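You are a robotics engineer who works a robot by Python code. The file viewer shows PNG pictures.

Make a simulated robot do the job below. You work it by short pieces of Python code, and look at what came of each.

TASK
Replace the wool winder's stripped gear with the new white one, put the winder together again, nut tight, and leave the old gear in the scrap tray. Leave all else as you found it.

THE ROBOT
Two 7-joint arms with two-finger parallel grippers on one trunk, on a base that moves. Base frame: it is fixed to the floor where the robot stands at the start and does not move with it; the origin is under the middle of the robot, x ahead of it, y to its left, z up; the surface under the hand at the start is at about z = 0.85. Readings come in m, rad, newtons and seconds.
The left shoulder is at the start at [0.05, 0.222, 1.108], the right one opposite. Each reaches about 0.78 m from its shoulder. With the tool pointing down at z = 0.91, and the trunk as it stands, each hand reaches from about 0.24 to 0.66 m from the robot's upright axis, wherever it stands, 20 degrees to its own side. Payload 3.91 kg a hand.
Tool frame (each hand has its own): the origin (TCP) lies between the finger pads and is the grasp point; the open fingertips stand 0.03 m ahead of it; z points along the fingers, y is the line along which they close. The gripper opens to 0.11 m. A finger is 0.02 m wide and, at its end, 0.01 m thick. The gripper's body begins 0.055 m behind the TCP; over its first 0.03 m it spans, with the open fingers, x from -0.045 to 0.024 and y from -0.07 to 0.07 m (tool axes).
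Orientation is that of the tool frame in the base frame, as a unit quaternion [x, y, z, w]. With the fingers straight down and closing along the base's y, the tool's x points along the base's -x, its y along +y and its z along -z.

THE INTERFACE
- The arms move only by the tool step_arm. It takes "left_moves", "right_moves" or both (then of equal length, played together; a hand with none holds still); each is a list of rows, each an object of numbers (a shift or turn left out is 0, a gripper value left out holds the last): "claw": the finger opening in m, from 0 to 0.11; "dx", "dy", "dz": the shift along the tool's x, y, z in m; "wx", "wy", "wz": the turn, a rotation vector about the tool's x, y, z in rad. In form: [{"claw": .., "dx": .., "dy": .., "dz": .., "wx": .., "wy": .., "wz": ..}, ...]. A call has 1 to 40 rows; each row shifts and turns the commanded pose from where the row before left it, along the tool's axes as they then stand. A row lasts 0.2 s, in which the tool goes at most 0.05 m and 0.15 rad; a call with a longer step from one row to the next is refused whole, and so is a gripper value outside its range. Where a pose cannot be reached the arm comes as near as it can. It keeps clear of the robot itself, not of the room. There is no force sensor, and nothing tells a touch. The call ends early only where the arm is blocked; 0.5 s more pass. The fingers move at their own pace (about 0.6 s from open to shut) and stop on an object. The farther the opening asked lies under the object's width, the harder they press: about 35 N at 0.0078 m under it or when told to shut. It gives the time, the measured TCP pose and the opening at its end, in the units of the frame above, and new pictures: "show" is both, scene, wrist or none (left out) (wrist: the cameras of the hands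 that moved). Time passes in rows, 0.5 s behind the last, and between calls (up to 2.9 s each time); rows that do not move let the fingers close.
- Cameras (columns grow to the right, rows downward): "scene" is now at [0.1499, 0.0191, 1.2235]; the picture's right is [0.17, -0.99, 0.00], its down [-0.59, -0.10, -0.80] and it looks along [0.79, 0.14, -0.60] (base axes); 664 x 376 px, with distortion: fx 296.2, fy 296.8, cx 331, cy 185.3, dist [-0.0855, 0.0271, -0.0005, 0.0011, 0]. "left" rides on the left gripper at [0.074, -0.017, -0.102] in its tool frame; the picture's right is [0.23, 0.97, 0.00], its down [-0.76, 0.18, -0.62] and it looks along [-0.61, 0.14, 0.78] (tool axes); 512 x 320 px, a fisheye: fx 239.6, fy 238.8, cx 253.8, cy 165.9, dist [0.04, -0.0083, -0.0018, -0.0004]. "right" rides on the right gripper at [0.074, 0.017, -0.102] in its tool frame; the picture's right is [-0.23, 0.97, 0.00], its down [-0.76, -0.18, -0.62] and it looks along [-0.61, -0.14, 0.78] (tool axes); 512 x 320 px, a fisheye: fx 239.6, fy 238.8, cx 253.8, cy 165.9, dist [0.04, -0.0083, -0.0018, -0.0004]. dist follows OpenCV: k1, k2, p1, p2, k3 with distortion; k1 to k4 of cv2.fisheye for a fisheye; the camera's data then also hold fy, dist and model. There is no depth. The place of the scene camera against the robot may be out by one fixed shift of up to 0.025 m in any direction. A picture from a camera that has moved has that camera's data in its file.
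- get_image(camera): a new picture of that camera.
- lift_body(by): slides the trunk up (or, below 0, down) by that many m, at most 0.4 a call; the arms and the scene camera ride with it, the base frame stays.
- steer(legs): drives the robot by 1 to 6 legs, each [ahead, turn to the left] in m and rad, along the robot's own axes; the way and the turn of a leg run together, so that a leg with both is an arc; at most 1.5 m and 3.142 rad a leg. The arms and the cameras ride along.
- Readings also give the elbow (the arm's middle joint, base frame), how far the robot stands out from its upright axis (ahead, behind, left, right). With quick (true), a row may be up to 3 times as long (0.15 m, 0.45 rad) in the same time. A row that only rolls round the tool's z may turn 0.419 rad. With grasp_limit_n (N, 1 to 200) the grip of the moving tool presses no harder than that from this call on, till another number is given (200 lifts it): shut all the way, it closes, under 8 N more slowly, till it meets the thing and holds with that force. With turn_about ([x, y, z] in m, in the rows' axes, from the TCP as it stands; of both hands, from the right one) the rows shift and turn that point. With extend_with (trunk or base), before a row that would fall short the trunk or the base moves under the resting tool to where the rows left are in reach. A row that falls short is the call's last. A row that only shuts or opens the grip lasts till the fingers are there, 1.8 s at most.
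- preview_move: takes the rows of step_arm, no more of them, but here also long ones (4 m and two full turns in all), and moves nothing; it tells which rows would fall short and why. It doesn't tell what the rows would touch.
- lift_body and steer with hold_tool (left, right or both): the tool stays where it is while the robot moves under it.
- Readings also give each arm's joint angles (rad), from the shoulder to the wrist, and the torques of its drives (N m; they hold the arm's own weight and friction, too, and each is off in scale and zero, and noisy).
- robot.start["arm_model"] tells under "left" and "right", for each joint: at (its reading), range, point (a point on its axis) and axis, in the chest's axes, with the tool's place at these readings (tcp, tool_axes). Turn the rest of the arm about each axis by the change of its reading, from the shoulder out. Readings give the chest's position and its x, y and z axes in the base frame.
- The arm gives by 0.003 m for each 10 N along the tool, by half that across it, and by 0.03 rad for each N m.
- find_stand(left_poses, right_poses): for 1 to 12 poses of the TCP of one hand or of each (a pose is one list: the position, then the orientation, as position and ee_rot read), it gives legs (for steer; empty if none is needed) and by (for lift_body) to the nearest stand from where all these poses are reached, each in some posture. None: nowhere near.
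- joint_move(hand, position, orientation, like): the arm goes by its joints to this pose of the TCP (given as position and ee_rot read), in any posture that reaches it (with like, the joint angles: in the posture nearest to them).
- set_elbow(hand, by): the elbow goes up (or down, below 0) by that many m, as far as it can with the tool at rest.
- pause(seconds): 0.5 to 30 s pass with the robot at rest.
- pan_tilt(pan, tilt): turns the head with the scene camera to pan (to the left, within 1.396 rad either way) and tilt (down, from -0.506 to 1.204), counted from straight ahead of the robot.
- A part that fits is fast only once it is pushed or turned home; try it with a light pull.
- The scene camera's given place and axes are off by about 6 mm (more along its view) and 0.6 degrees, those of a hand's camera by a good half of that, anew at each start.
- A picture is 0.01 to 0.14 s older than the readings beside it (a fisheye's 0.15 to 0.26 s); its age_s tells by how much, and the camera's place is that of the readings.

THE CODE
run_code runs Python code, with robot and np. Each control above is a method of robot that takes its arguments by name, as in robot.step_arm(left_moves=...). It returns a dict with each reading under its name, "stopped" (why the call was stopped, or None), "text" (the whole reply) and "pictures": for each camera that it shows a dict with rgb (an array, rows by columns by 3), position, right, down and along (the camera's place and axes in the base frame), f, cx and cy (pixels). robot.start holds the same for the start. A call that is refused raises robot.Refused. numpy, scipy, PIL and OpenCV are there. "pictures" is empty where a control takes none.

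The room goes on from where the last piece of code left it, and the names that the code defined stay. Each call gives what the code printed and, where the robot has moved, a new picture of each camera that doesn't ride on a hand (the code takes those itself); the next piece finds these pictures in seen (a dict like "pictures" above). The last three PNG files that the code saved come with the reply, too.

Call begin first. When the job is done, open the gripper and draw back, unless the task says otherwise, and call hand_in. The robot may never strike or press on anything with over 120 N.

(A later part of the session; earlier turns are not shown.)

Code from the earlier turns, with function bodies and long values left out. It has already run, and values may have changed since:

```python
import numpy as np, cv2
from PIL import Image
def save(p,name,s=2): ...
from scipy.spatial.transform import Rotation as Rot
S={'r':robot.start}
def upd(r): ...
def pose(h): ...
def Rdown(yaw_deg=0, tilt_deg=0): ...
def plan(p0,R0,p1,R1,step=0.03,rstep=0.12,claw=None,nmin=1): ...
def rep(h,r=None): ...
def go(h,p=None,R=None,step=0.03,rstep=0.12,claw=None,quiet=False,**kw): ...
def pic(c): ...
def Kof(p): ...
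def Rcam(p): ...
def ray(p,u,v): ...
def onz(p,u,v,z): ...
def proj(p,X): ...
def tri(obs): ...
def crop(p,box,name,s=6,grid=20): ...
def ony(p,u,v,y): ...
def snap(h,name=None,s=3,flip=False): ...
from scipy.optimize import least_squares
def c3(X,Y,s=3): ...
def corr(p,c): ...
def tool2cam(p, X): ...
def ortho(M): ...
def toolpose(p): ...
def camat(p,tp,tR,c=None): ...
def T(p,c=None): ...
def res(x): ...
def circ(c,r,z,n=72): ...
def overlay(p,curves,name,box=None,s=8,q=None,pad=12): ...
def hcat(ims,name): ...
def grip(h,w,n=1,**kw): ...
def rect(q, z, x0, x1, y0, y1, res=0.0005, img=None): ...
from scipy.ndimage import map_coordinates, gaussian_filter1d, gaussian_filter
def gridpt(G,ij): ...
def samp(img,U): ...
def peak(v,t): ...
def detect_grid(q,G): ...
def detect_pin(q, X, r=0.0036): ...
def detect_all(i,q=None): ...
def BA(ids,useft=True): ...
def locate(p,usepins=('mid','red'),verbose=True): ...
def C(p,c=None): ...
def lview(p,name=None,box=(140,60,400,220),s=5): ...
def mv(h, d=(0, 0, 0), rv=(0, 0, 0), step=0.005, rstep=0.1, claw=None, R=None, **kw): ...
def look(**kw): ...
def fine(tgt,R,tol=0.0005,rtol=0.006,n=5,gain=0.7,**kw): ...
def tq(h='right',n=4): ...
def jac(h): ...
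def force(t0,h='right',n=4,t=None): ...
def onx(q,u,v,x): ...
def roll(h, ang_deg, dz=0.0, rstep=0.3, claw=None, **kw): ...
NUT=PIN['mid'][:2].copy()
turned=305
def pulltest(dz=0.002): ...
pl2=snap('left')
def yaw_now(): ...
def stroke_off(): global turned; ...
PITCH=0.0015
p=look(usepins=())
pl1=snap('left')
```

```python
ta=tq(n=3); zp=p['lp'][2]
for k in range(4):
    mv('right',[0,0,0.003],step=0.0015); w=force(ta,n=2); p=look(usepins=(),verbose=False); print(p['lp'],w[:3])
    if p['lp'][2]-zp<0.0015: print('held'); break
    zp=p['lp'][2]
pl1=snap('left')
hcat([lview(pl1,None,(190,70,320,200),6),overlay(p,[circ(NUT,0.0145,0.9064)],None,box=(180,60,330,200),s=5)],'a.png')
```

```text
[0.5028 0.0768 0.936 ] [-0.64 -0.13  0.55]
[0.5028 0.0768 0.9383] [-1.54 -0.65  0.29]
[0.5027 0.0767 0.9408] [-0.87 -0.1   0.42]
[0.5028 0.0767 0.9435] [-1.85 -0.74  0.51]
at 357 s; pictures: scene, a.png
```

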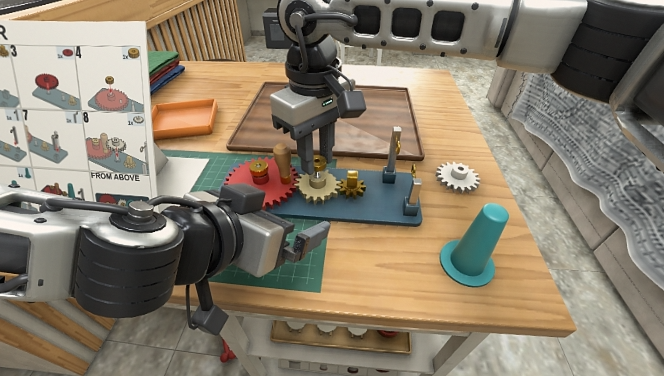

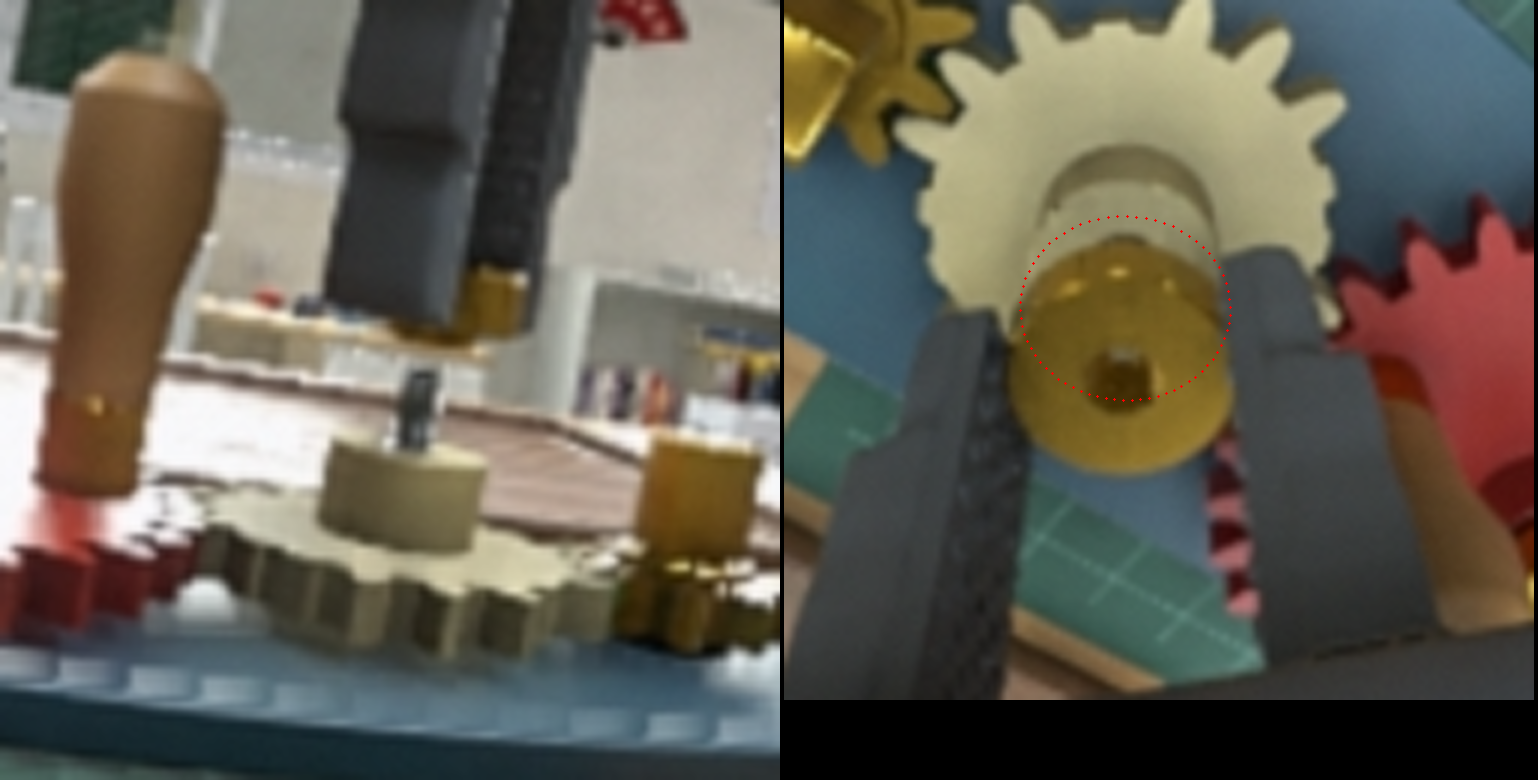

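```python
pnut_ref=p
NP=np.array([0.49,-0.195]); RN=Rdown(50)
go('right',[*NUT,1.03],RN,step=0.02)
go('right',[*NP,1.03],RN); print(S['r']['right_joint angles'])
go('right',[*NP,0.93],RN,step=0.02); pq=snap('right','a.png')
go('right',[*NP,0.890],RN,step=0.01); print(S['r']['right_joint angles'])
def touchdown(h='right',step=0.0015,n=8,F=2.0):
    t0=tq(h,n=5)
    for k in range(n):
        mv(h,[0,0,-step],step=step); w=force(t0,h,n=3); print(pose(h)[0],w[:3])
        if w[2]>F: return True
    return False
print(touchdown())
pq=snap('right'); overlay(pq,[np.zeros((1,3))],'b.png',box=(180,60,330,200),s=5);
```

```text
right t 357.9 p [0.5032 0.0775 1.0301] ypr [49.9 -0.1 -0. ] gap 0.0281 stop None
right t 361.0 p [ 0.4906 -0.194   1.0292] ypr [49.9 -0.1 -0. ] gap 0.0281 stop None
[1.527, 1.199, -1.084, 1.833, -1.464, 2.004, -3.009]
right t 362.4 p [ 0.488  -0.1932  0.9606] ypr [49.6  0.2  0.2] gap 0.0281 stop None
right t 364.4 p [ 0.488  -0.1935  0.9085] ypr [49.5  0.2 -0.4] gap 0.0281 stop None
[1.386, 1.293, -1.382, 1.939, -1.621, 1.604, -3.016]
[ 0.4872 -0.1937  0.9068] [ 0.05 -0.57  0.38]
[ 0.488  -0.1941  0.9036] [-1.27 -0.38  0.48]
[ 0.4877 -0.1934  0.9044] [0.77 0.42 0.03]
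[ 0.4881 -0.1941  0.9034] [ 0.69 -0.43  0.2 ]
[ 0.4886 -0.1932  0.9009] [-0.3  -0.59  0.53]
[ 0.4895 -0.1948  0.8993] [ 0.19 -0.11 -0.19]
[ 0.488  -0.1935  0.8979] [1.83 0.24 0.01]
[ 0.4883 -0.1949  0.8964] [ 0.54 -0.    0.37]
False
at 384 s; pictures: scene, a.png, b.png
```

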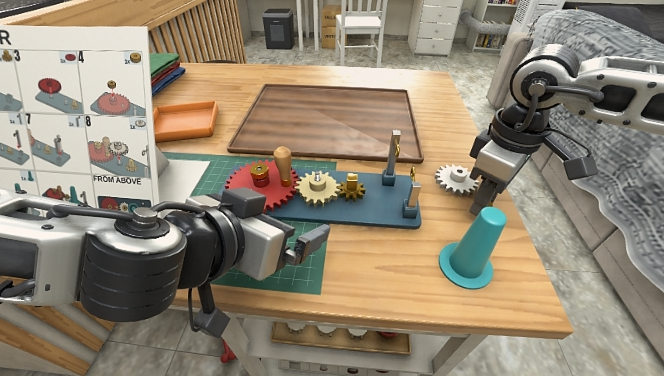

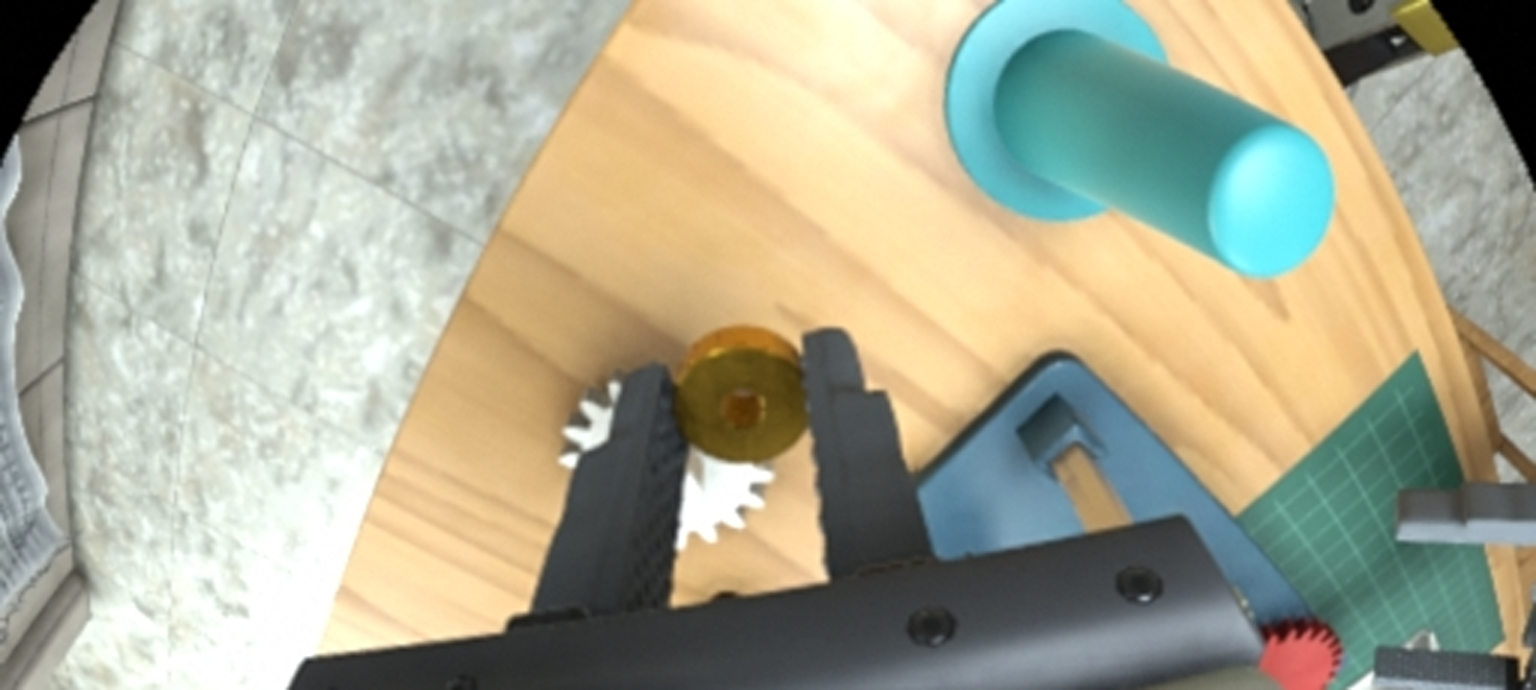

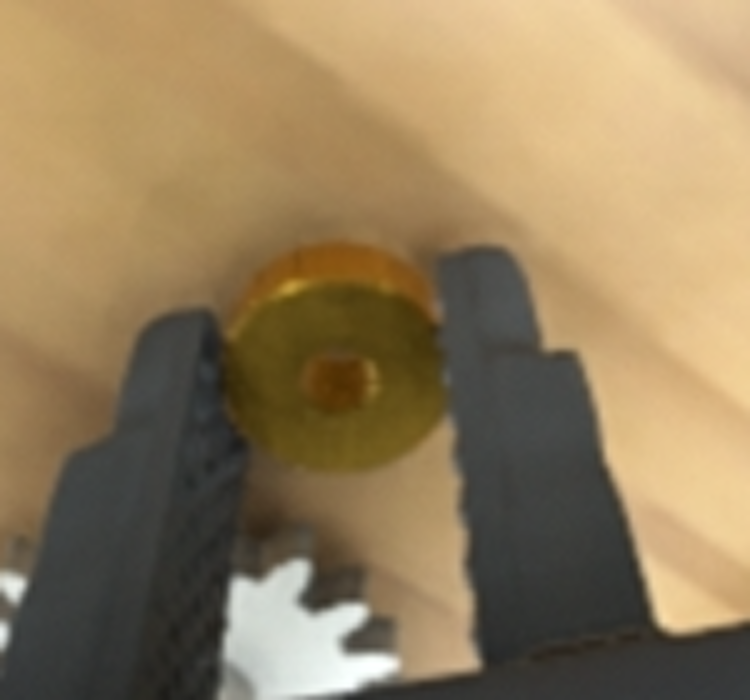

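```python
roll('right',-10); RN=Rdown(40)
go('right',[*NP,0.8875],RN,step=0.005); print(S['r']['right_joint angles'])
ok=touchdown(); print(ok)
if ok:
    mv('right',[0,0,0.0005]); pq=snap('right'); NUT_SET=toolpose(pq); print(NUT_SET[0])
    grip('right',0.045); pq2=snap('right')
    go('right',[*NP,0.93],RN,step=0.015); pq3=snap('right')
    hcat([overlay(x,[np.zeros((1,3))],None,box=(195,60,305,200),s=4) for x in (pq,pq2,pq3)],'a.png')
```

```text
right t 385.0 p [ 0.4905 -0.1958  0.8884] ypr [40.   0.  -0.1] gap 0.0281 stop None
[1.333, 1.29, -1.47, 1.911, -1.676, 1.473, -2.866]
[ 0.4894 -0.1955  0.8854] [ 0.06  0.01 -0.1 ]
[ 0.4898 -0.1958  0.8851] [ 0.2  -0.88 -0.45]
[ 0.4907 -0.1958  0.8844] [-0.19 -0.55 -0.3 ]
[ 0.49   -0.1952  0.8825] [-0.51  0.19  2.92]
True
[ 0.4896 -0.1948  0.883 ]
right t 396.8 p [ 0.4901 -0.1943  0.8832] ypr [40.   0.  -0.1] gap 0.0451 stop None
right t 398.6 p [ 0.4876 -0.1978  0.9295] ypr [40.  -0.  -0.3] gap 0.0451 stop None
at 399 s; pictures: scene, a.png
```

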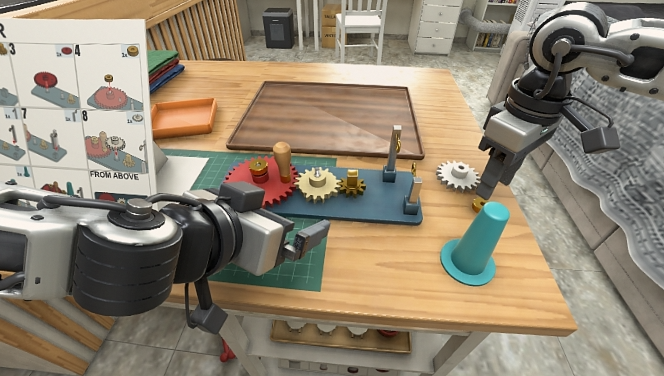

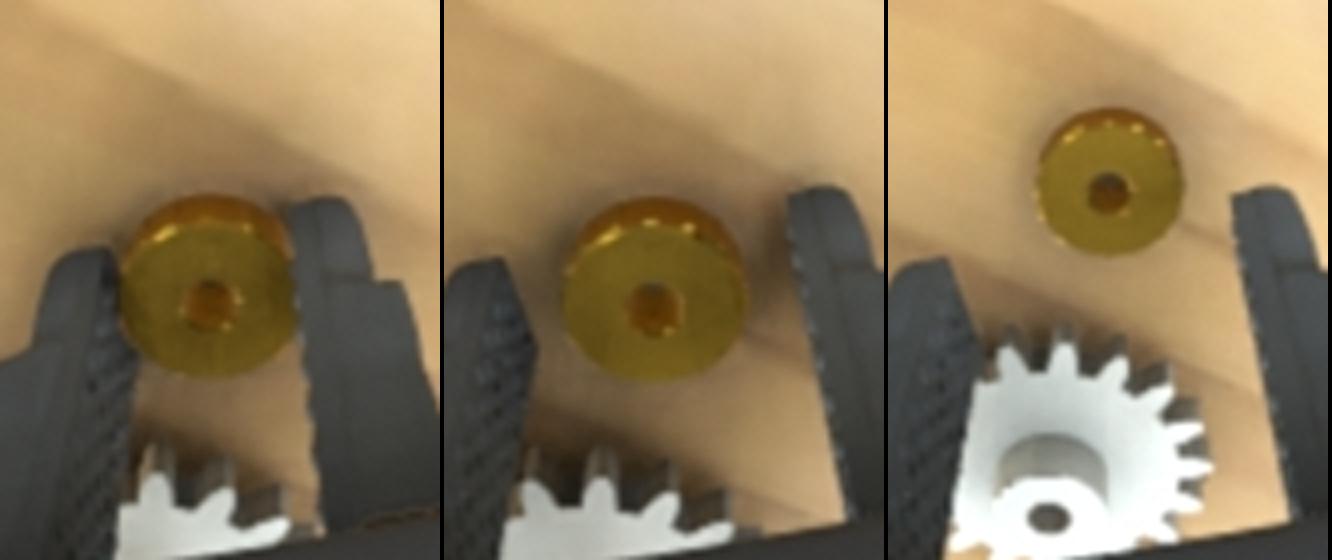

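```python
go('right',[*NP,1.03],RN,step=0.025)
go('right',[*NUT,1.03],Rdown(0))
go('right',[*NUT,0.985],Rdown(0),claw=0.036)
ptop1=look(usepins=('red',))
Image.fromarray(rect(C(ptop1),0.876,0.45,0.555,-0.02,0.14,0.00015)[0]).save('a.png')
go('right',[*NUT,0.945],Rdown(0),step=0.01) if np.linalg.norm(ptop1['lp'][:2]-NUT)<0.002 else print('off')
p=fine([*NUT,0.945],Rdown(0),usepins=('red',))
pl1=snap('left')
hcat([lview(pl1,None,(190,70,320,200),6),overlay(p,[circ(NUT,0.0035,0.9064),circ(NUT,0.014,0.891),circ(NUT,0.04,0.876)],None,box=(180,40,330,200),s=5)],'b.png')
```

```text
right t 400.5 p [ 0.4921 -0.1936  1.0287] ypr [40.   0.  -0.1] gap 0.0451 stop None
right t 402.9 p [0.5035 0.0767 1.032 ] ypr [-0.1  0.   0.3] gap 0.0451 stop None
right t 404.1 p [0.5034 0.0764 0.9867] ypr [-0.1 -0.  -0.2] gap 0.0361 stop None
loc 116 [0.503  0.076  0.9856] [-0.19 -0.14 -0.27] D [ 0.0009  0.0001 -0.0007] n 18 ['red'] rms 0.43
right t 406.0 p [0.5017 0.0776 0.943 ] ypr [-0.2  0.   0.1] gap 0.0361 stop None
loc 117 [0.5017 0.0765 0.9428] [-0.22 -0.05  0.17] D [ 0.0009 -0.0012 -0.0001] n 17 ['red'] rms 0.43
loc 118 [0.5027 0.0768 0.9441] [-0.23 -0.02  0.14] D [-0.0001 -0.0006 -0.0004] n 17 ['red'] rms 0.46
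at 408 s; pictures: scene, a.png, b.png
```

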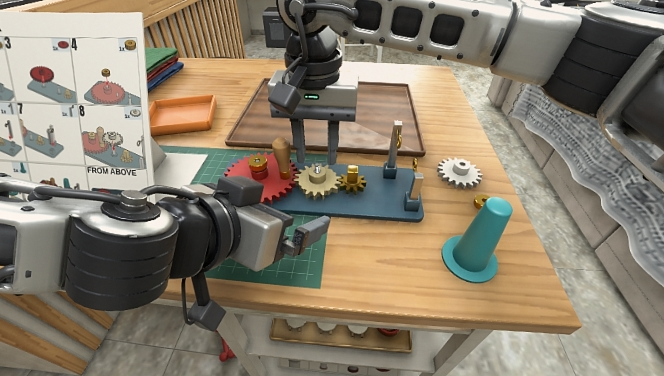

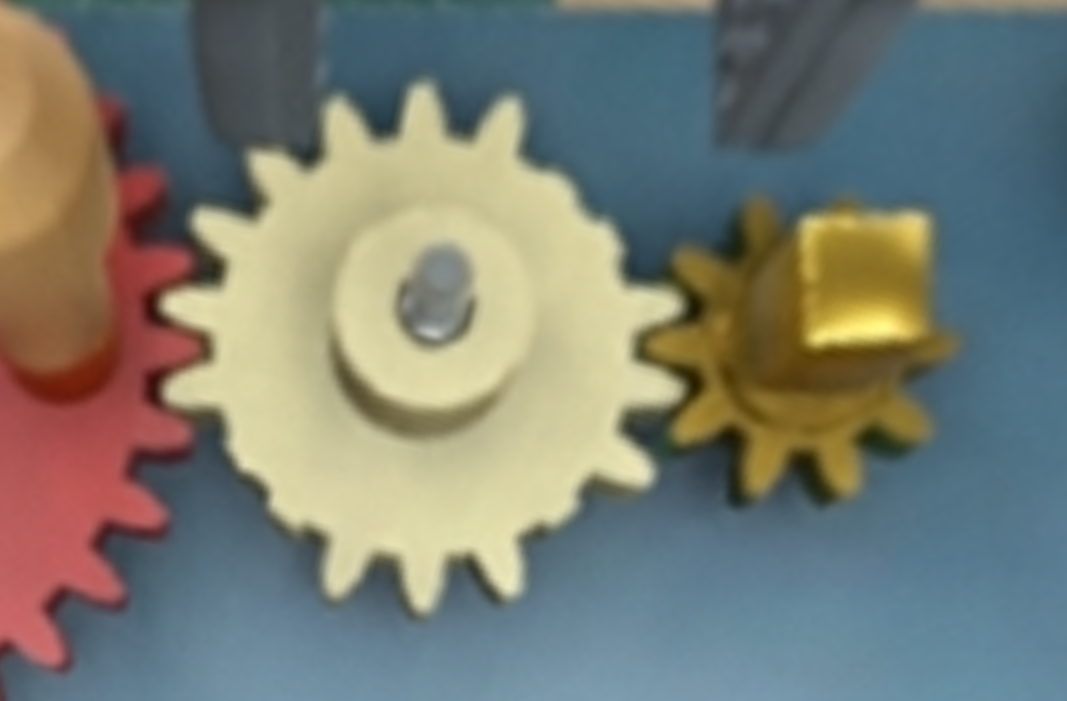

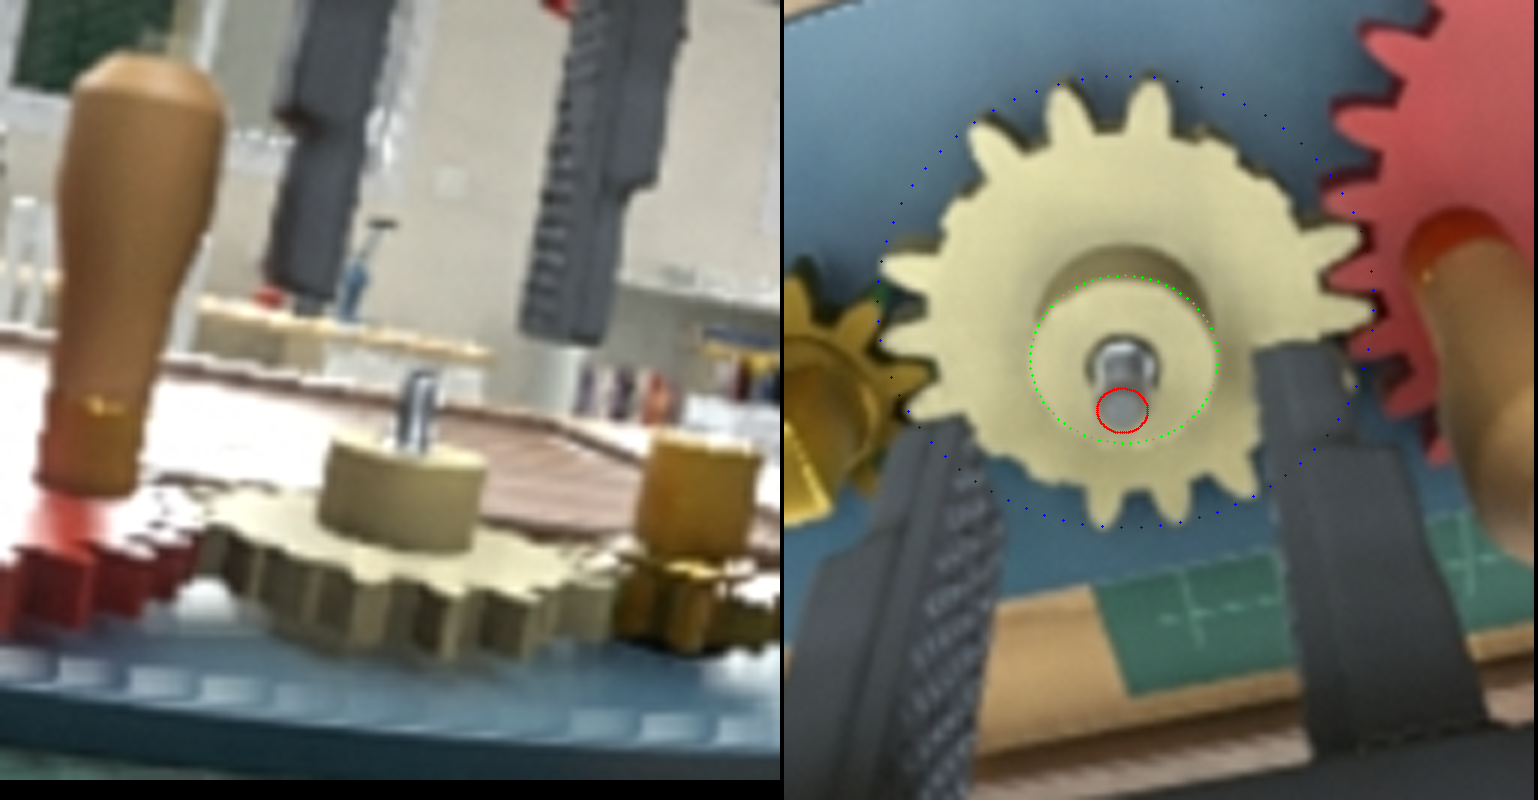

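```python
mv('right',[0,0,-0.02]); p=fine([*NUT,0.924],Rdown(0),usepins=('red',),n=3)
t0=tq(n=3)
mv('right',[0,0,-0.0165],step=0.004); p=fine([*NUT,0.9075],Rdown(0),usepins=('red',),n=3); print(force(t0,n=3))
pl1=snap('left')
grip('right',0.0,grasp_limit_n=30)
pg0=look(usepins=('red',)); ta=tq(n=3)
mv('right',[0,0,0.005],step=0.0025); p=look(usepins=('red',)); print(force(ta,n=3)); pl2=snap('left')
hcat([lview(x,None,(190,70,320,200),6) for x in (pl1,pl2)],'a.png')
hcat([overlay(x,[circ(NUT,0.0035,0.9064)],None,box=(180,60,330,200),s=5) for x in (pg0,p)],'b.png')
```

```text
loc 120 [0.502  0.0769 0.924 ] [-0.19 -0.01  0.12] D [-0.     -0.0006 -0.0003] n 17 [] rms 0.34
loc 121 [0.5021 0.0768 0.9244] [-0.2  -0.02  0.13] D [-0.     -0.0006 -0.0001] n 17 [] rms 0.38
loc 122 [0.5019 0.0768 0.9242] [-0.21 -0.04  0.14] D [-0.0001 -0.0007 -0.0002] n 17 ['red'] rms 0.36
loc 123 [0.5023 0.0768 0.9082] [-0.23 -0.04  0.1 ] D [ 0.0011 -0.0003 -0.0002] n 17 [] rms 0.32
[ 0.9   0.66  0.19 -0.13  0.16  0.01]
right t 417.5 p [0.5014 0.078  0.9086] ypr [-0.2  0.   0.1] gap 0.0271 stop None
loc 125 [0.5023 0.0768 0.9082] [-0.23 -0.04  0.1 ] D [ 0.0011 -0.0003 -0.0002] n 17 [] rms 0.31
loc 126 [0.5023 0.0765 0.9129] [-0.22 -0.04  0.12] D [-0.0003  0.      0.0002] n 16 [] rms 0.32
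[ 0.46  0.49 -0.48 -0.11  0.07  0.01]
at 423 s; pictures: scene, a.png, b.png
```

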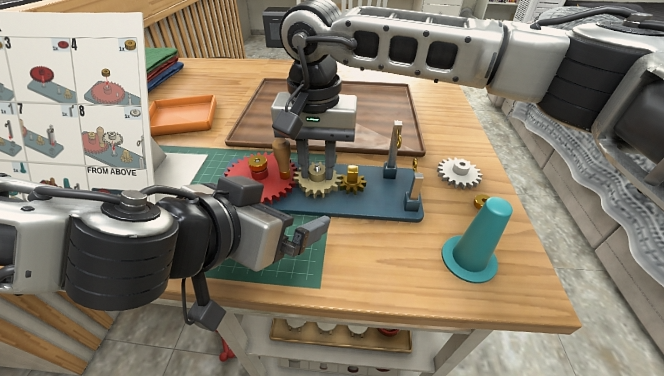

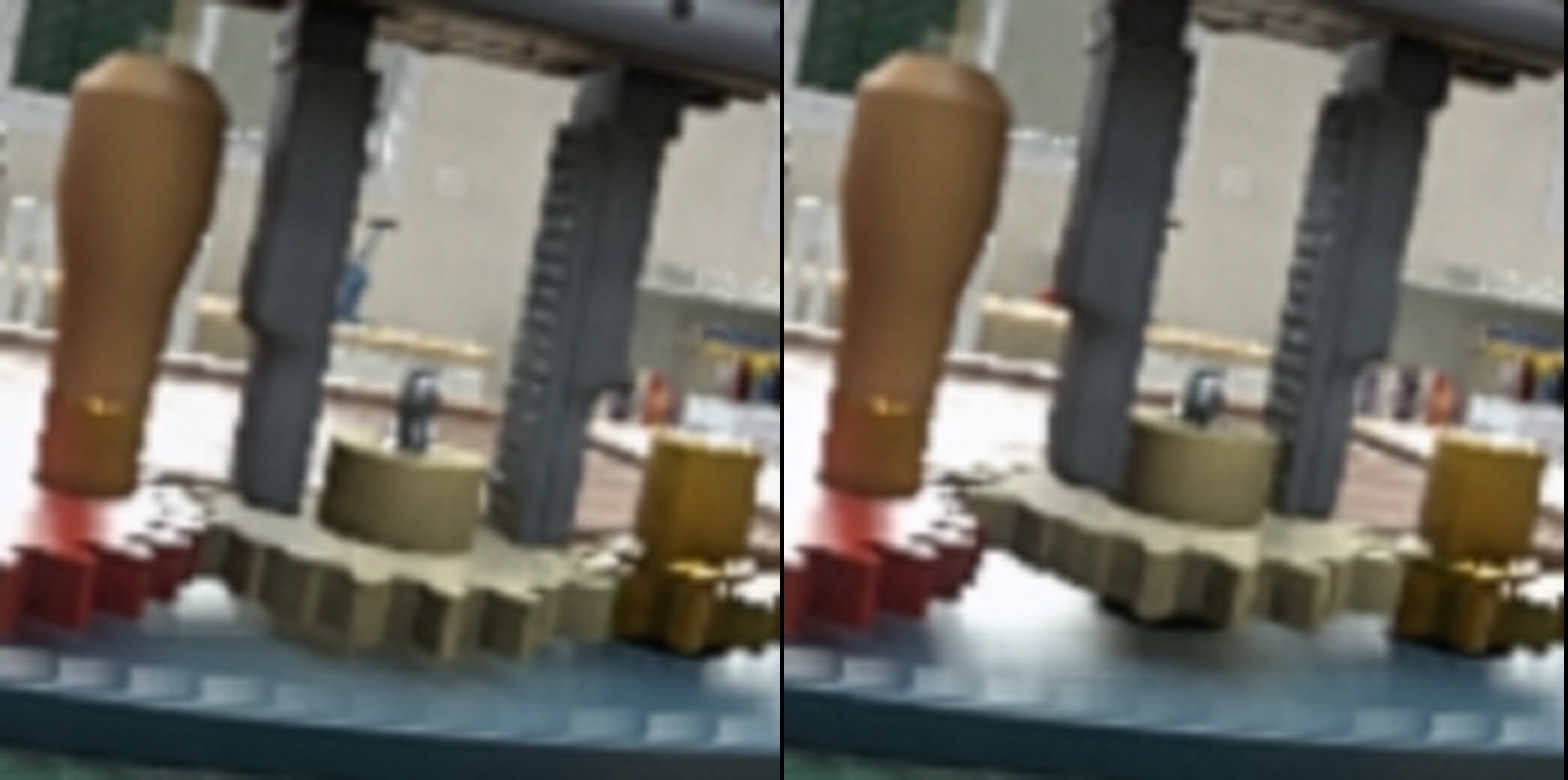

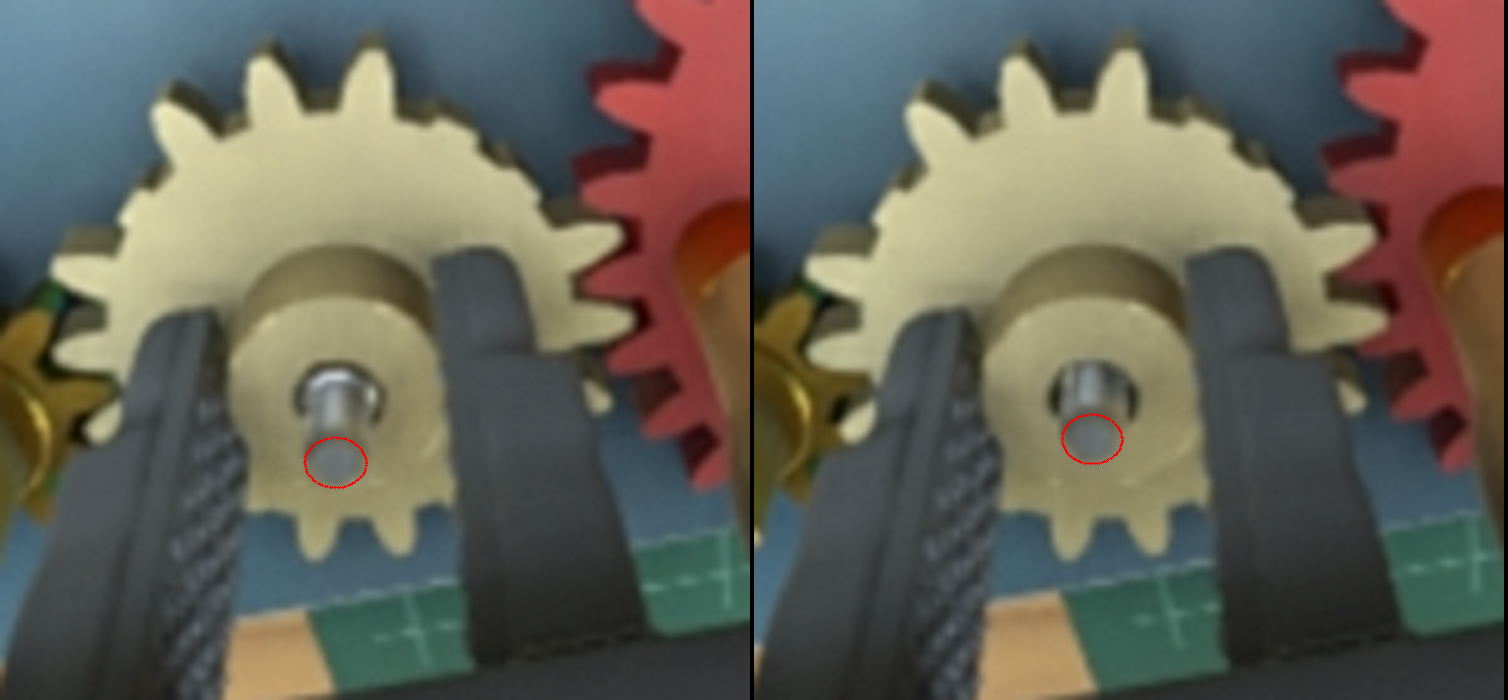

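```python
REFG=[]
for k in range(4):
    mv('right',np.r_[(NUT-p['lp'][:2])*0.5,0.0102],step=0.003); p=look(usepins=('red',)); w=force(ta,n=2); print(w); REFG.append((p,snap('left')))
    if w[2]<-4: break
hcat([lview(x[1],None,(190,70,320,200),6) for x in REFG[-2:]],'a.png')
hcat([overlay(x[0],[circ(NUT,0.0035,0.9064)],None,box=(180,60,330,200),s=5) for x in REFG[-2:]],'b.png')
```

```text
loc 128 [0.5021 0.0765 0.9231] [-0.22 -0.02  0.11] D [ 0.0004 -0.0002  0.0002] n 17 [] rms 0.35
[ 0.17  0.32 -0.54 -0.1   0.03 -0.  ]
loc 130 [0.5023 0.0767 0.9333] [-0.22 -0.08  0.14] D [-0.0001 -0.0005 -0.0003] n 15 ['red'] rms 0.39
[-0.31  0.56 -0.82 -0.11 -0.06 -0.02]
loc 132 [0.5024 0.0763 0.9432] [-0.22 -0.01  0.17] D [-0.0004 -0.001  -0.    ] n 16 ['red'] rms 0.43
[ 0.23  0.89 -0.79 -0.17  0.02  0.01]
loc 134 [0.5023 0.0767 0.9536] [-0.23 -0.01  0.16] D [-0.0002  0.0001 -0.0001] n 16 ['red'] rms 0.4
[ 1.16  0.46 -0.28 -0.11  0.22  0.  ]
at 435 s; pictures: scene, a.png, b.png
```

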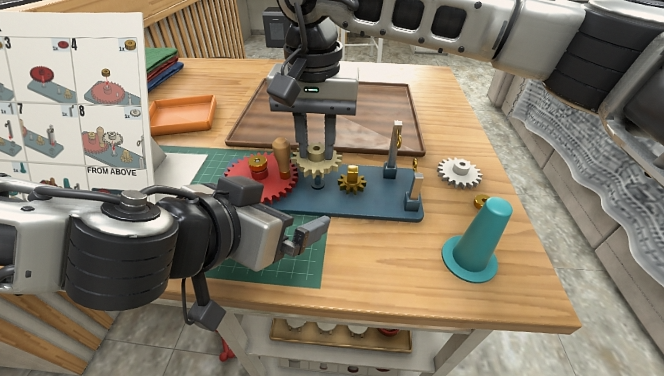

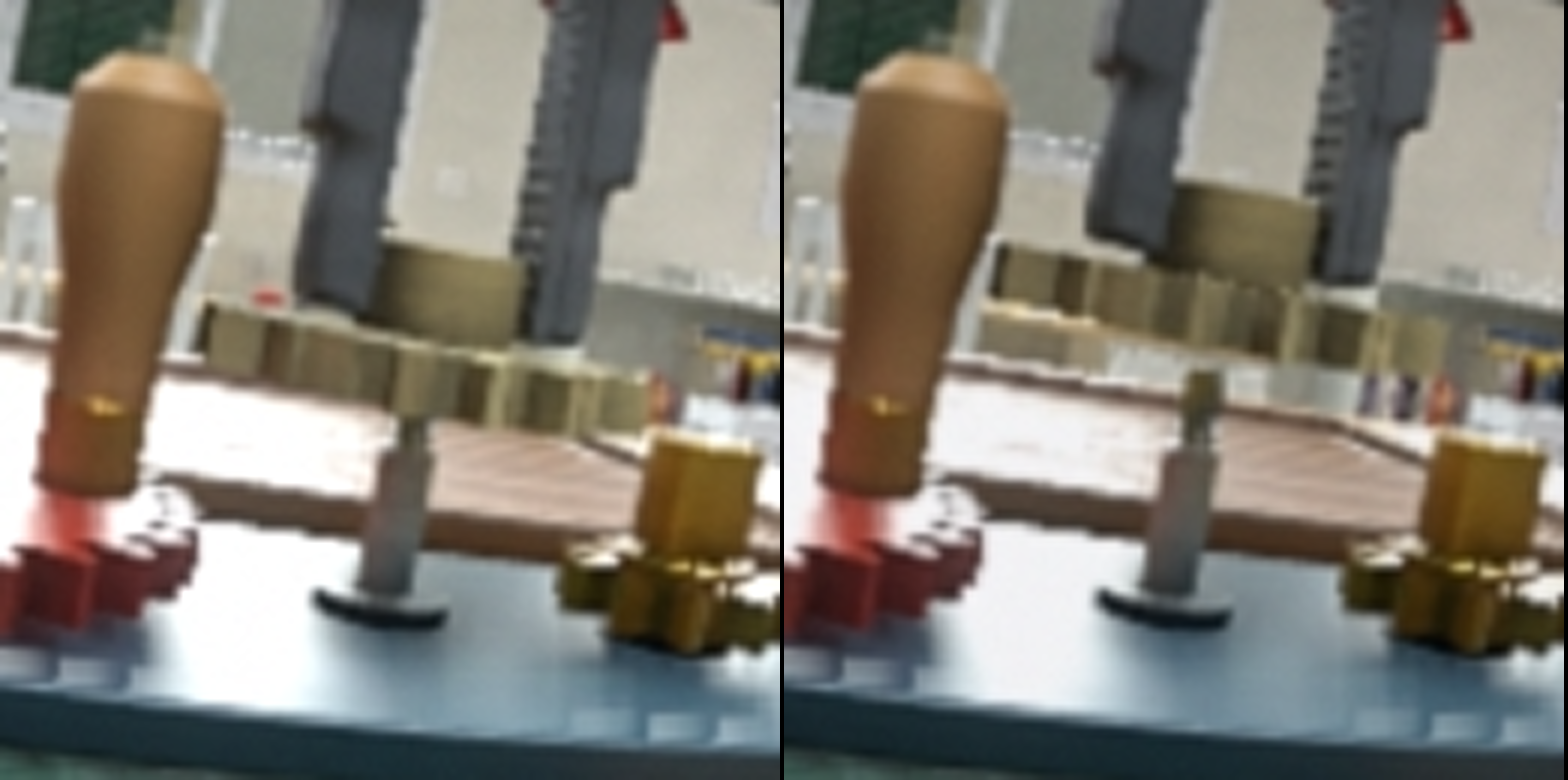

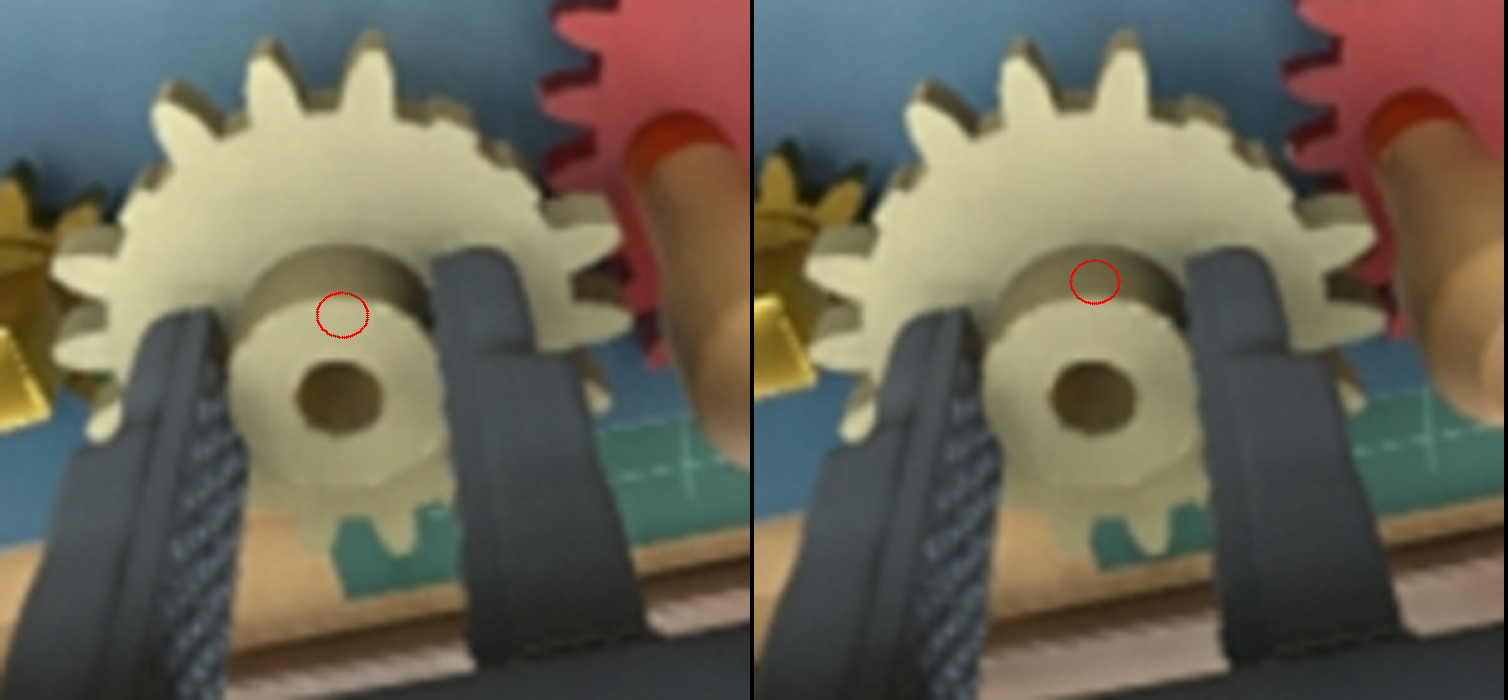

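```python
mv('right',[0,-0.015,0.004],step=0.005)
go('right',[0.5026,0.058,1.02],Rdown(0),step=0.02)
OP=np.array([0.39,-0.04])
go('right',[0.47,-0.03,1.03],Rdown(0))
go('right',[*OP,1.02],Rdown(0))
go('right',[*OP,0.94],Rdown(0),step=0.02); snap('right','a.png')
```

```text
right t 437.7 p [0.5049 0.0579 1.02  ] ypr [ 0.3 -0.   0.2] gap 0.0271 stop None
right t 439.0 p [ 0.4686 -0.0299  1.0288] ypr [-0.2 -0.1 -0.2] gap 0.0271 stop None
right t 440.1 p [ 0.3902 -0.0411  1.0228] ypr [ 0.2  0.1 -0.2] gap 0.0271 stop None
right t 441.5 p [ 0.391  -0.0392  0.9389] ypr [0.  0.3 0.2] gap 0.0271 stop None
at 442 s; pictures: scene, a.png
```

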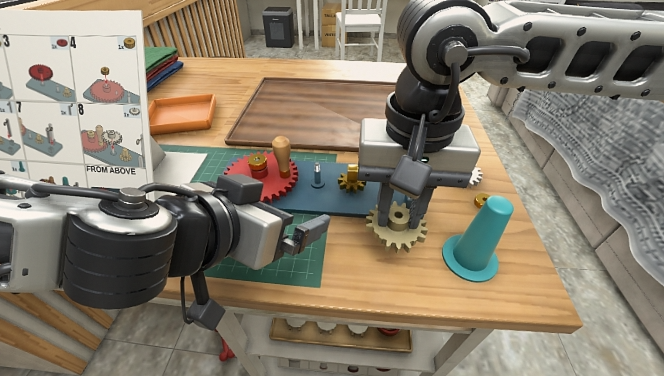

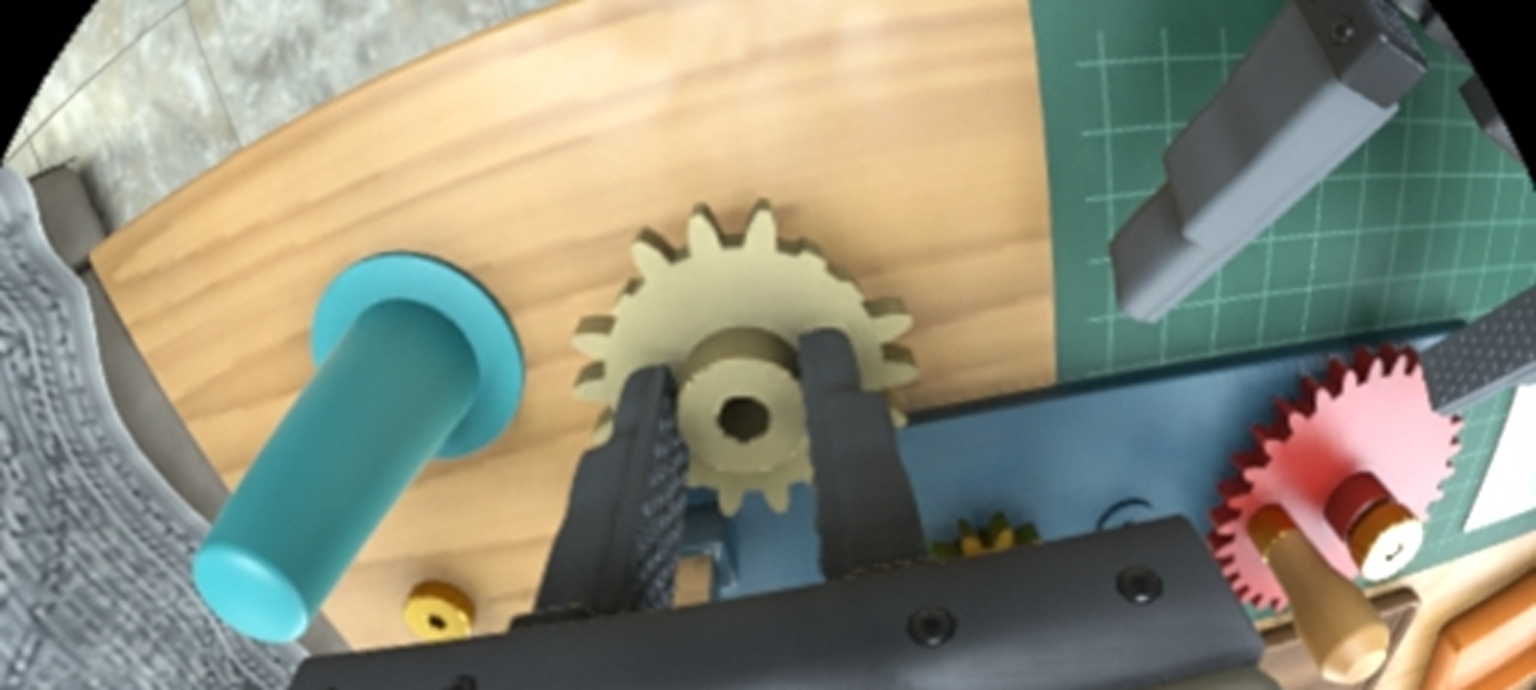

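```python
go('right',[*OP,0.898],Rdown(0),step=0.01)
ok=touchdown(); print(ok)
if ok:
    mv('right',[0,0,0.0005]); pq=snap('right'); OLD_SET=toolpose(pq); print(OLD_SET[0])
    grip('right',0.045)
    go('right',[*OP,1.03],Rdown(0),step=0.025)
    WP=np.array([0.5675,-0.173])
    go('right',[*WP,1.03],Rdown(0))
    go('right',[*WP,0.95],Rdown(0),step=0.02); pw=snap('right','a.png'); print(S['r']['right_joint angles'])
```

```text
right t 443.4 p [ 0.3912 -0.0398  0.8993] ypr [-0.2 -0.2  0.1] gap 0.0271 stop None
[ 0.3906 -0.0399  0.8971] [-0.09 -0.56  0.12]
[ 0.3911 -0.0402  0.896 ] [ 0.17 -0.01  0.14]
[ 0.3909 -0.0389  0.8949] [-0.57 -0.71 -0.24]
[ 0.39   -0.0393  0.8921] [1.09 0.33 0.99]
[ 0.3901 -0.0393  0.892 ] [0.39 0.08 5.35]
True
[ 0.3898 -0.0398  0.8924]
right t 457.6 p [ 0.3906 -0.0411  0.892 ] ypr [-0.2 -0.2  0. ] gap 0.0452 stop None
right t 459.4 p [ 0.3887 -0.0394  1.0301] ypr [-0.2 -0.2  0. ] gap 0.0452 stop None
right t 461.5 p [ 0.5684 -0.17    1.0264] ypr [ 0.5  0.3 -0.1] gap 0.0452 stop None
right t 462.6 p [ 0.5689 -0.1743  0.9498] ypr [-0.2  0.   0.3] gap 0.0452 stop None
[1.607, 1.07, -1.503, 1.548, -1.553, 1.665, -2.309]
at 463 s; pictures: scene, a.png
```

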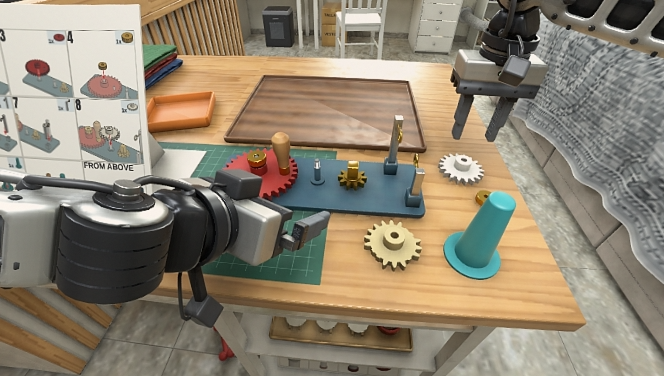

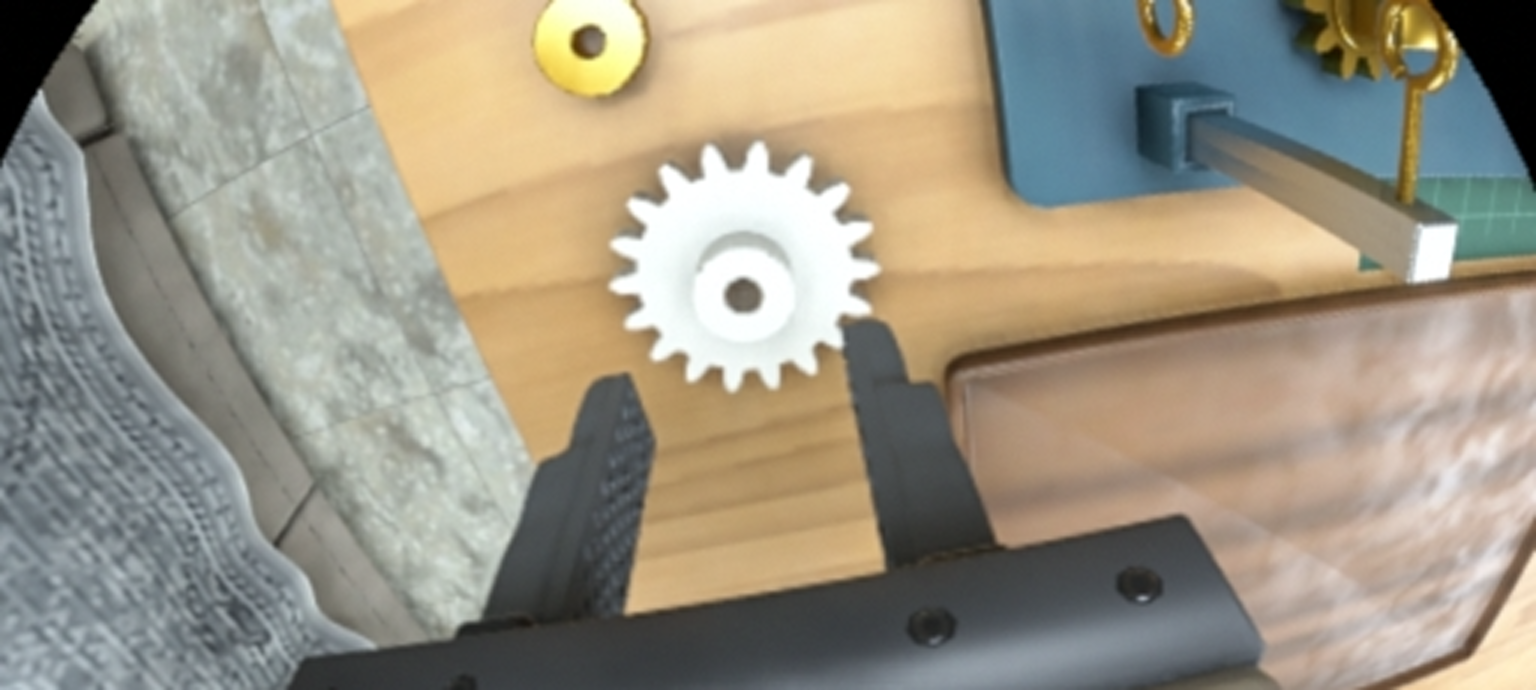

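```python
from scipy.optimize import minimize
def bore(q,c,z,r=0.0053,chan=None):
    img=np.ascontiguousarray(q['rgb']).astype(np.float32); c=np.array(c[:2],float); a=np.linspace(0,2*np.pi,48,endpoint=False); rr=np.arange(0.002,0.0085,0.0001)
    for it in range(4):
        X=np.stack([c[0]+np.outer(np.cos(a),rr),c[1]+np.outer(np.sin(a),rr),np.full((48,len(rr)),z)],-1)
        L=samp(img,proj(q,X.reshape(-1,3)).reshape(48,-1,2)); L=L.mean(2) if chan is None else L@np.array(chan,np.float32)
        g=gaussian_filter1d(L,3,axis=1,order=1,mode='nearest'); k=g.argmax(1); P=np.stack([c[0]+np.cos(a)*rr[k],c[1]+np.sin(a)*rr[k]],1)
        s=least_squares(lambda x:(np.hypot(*(P-x[:2]).T)-x[2])/0.0001,[*c,r],loss='cauchy',x_scale=0.001); c=s.x[:2]
    return s.x
def phase(q,c,z,N=18,r=(0.035,0.038),arc=(0,360),chan=(0,0,1)):
    img=np.ascontiguousarray(q['rgb']).astype(np.float32); a=np.radians(np.arange(arc[0],arc[1],0.5)); rr=np.linspace(*r,5)
    X=np.stack([c[0]+np.outer(np.cos(a),rr),c[1]+np.outer(np.sin(a),rr),np.full((len(a),5),z)],-1)
    L=(samp(img,proj(q,X.reshape(-1,3)).reshape(len(a),5,2))@np.array(chan,np.float32)).mean(1); L=L-L.mean()
    h=(L*np.exp(1j*N*a)).mean(); return np.degrees(np.angle(h))/N,abs(h)
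def TW(p):
    # camera as if the tool stood at the origin, pointing down at yaw 0
    return camat(p,np.zeros(3),Rdown(0))
og=REFG[-1][0]
b=bore(TW(og),[0,0],-0.0165); print('old bore in hand',b,phase(TW(og),b,-0.0325,arc=(150,210),chan=(1,1,-1)))
q=C(pw); b=bore(q,onz(q,*c3(743,295),0.876),0.876); print('white',b,phase(q,b,0.86),[phase(q,b,0.86,arc=(a,a+80))[0] for a in (0,90,180,270)],toolpose(pw)[0],yaw_now())
```

```text
old bore in hand [0.001  0.0001 0.0054] (np.float64(0.4636176412354352), np.float64(58.89073015617092))
white [ 0.5665 -0.1736  0.0052] (np.float64(0.056393281825758104), np.float64(43.48278222227541)) [np.float64(-0.28971296874425284), np.float64(0.1280041660131114), np.float64(0.21452999981705698), np.float64(0.03375499236783153)] [ 0.5686 -0.1739  0.9509] -0.22918074986257392
at 463 s; pictures: none, as the robot has not moved
```

```python
BREF=bore(TW(og),[0,0],-0.0165)[:2]
WP=b[:2].copy()
go('right',[*(WP-BREF),0.915],Rdown(0),step=0.012,claw=0.04)
def bore_in_hand(p,ztop):
    tp,tR=toolpose(p); q=TW(p); return bore(q,BREF,ztop-tp[2])[:2],tp
for zt in (0.915,0.8928,0.8928,0.8928):
    p=snap('right'); bb,tp=bore_in_hand(p,0.876); print(bb,tp,yaw_now())
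    d=np.r_[(bb-BREF)*0.7,zt-tp[2]]
    if np.linalg.norm(d)>0.0005: mv('right',d,step=0.005)
p=snap('right'); bb,tp=bore_in_hand(p,0.876); print(bb,tp,yaw_now(),phase(TW(p),bb,0.86-tp[2],arc=(120,240)))
hcat([overlay(x,[np.zeros((1,3))],None,box=(180,60,330,200),s=5) for x in (og,p)],'b.png')
```

```text
right t 464.0 p [ 0.5652 -0.1714  0.9172] ypr [ 0.5 -0.2 -0.2] gap 0.0399 stop None
[ 0.0014 -0.001 ] [ 0.5646 -0.1725  0.9167] 0.4585943393646948
[0.0012 0.0005] [ 0.5651 -0.1736  0.9153] 0.4585943393646948
[0.0012 0.0014] [ 0.5654 -0.1745  0.8923] 0.4585943393646948
[0.0017 0.0005] [ 0.5644 -0.1734  0.8938] 0.3440038546807824
[0.0006 0.0002] [ 0.5664 -0.1737  0.8923] 0.3440038546807824 (np.float64(-0.20190713550856298), np.float64(43.099112170121785))
at 469 s; pictures: scene, b.png
```

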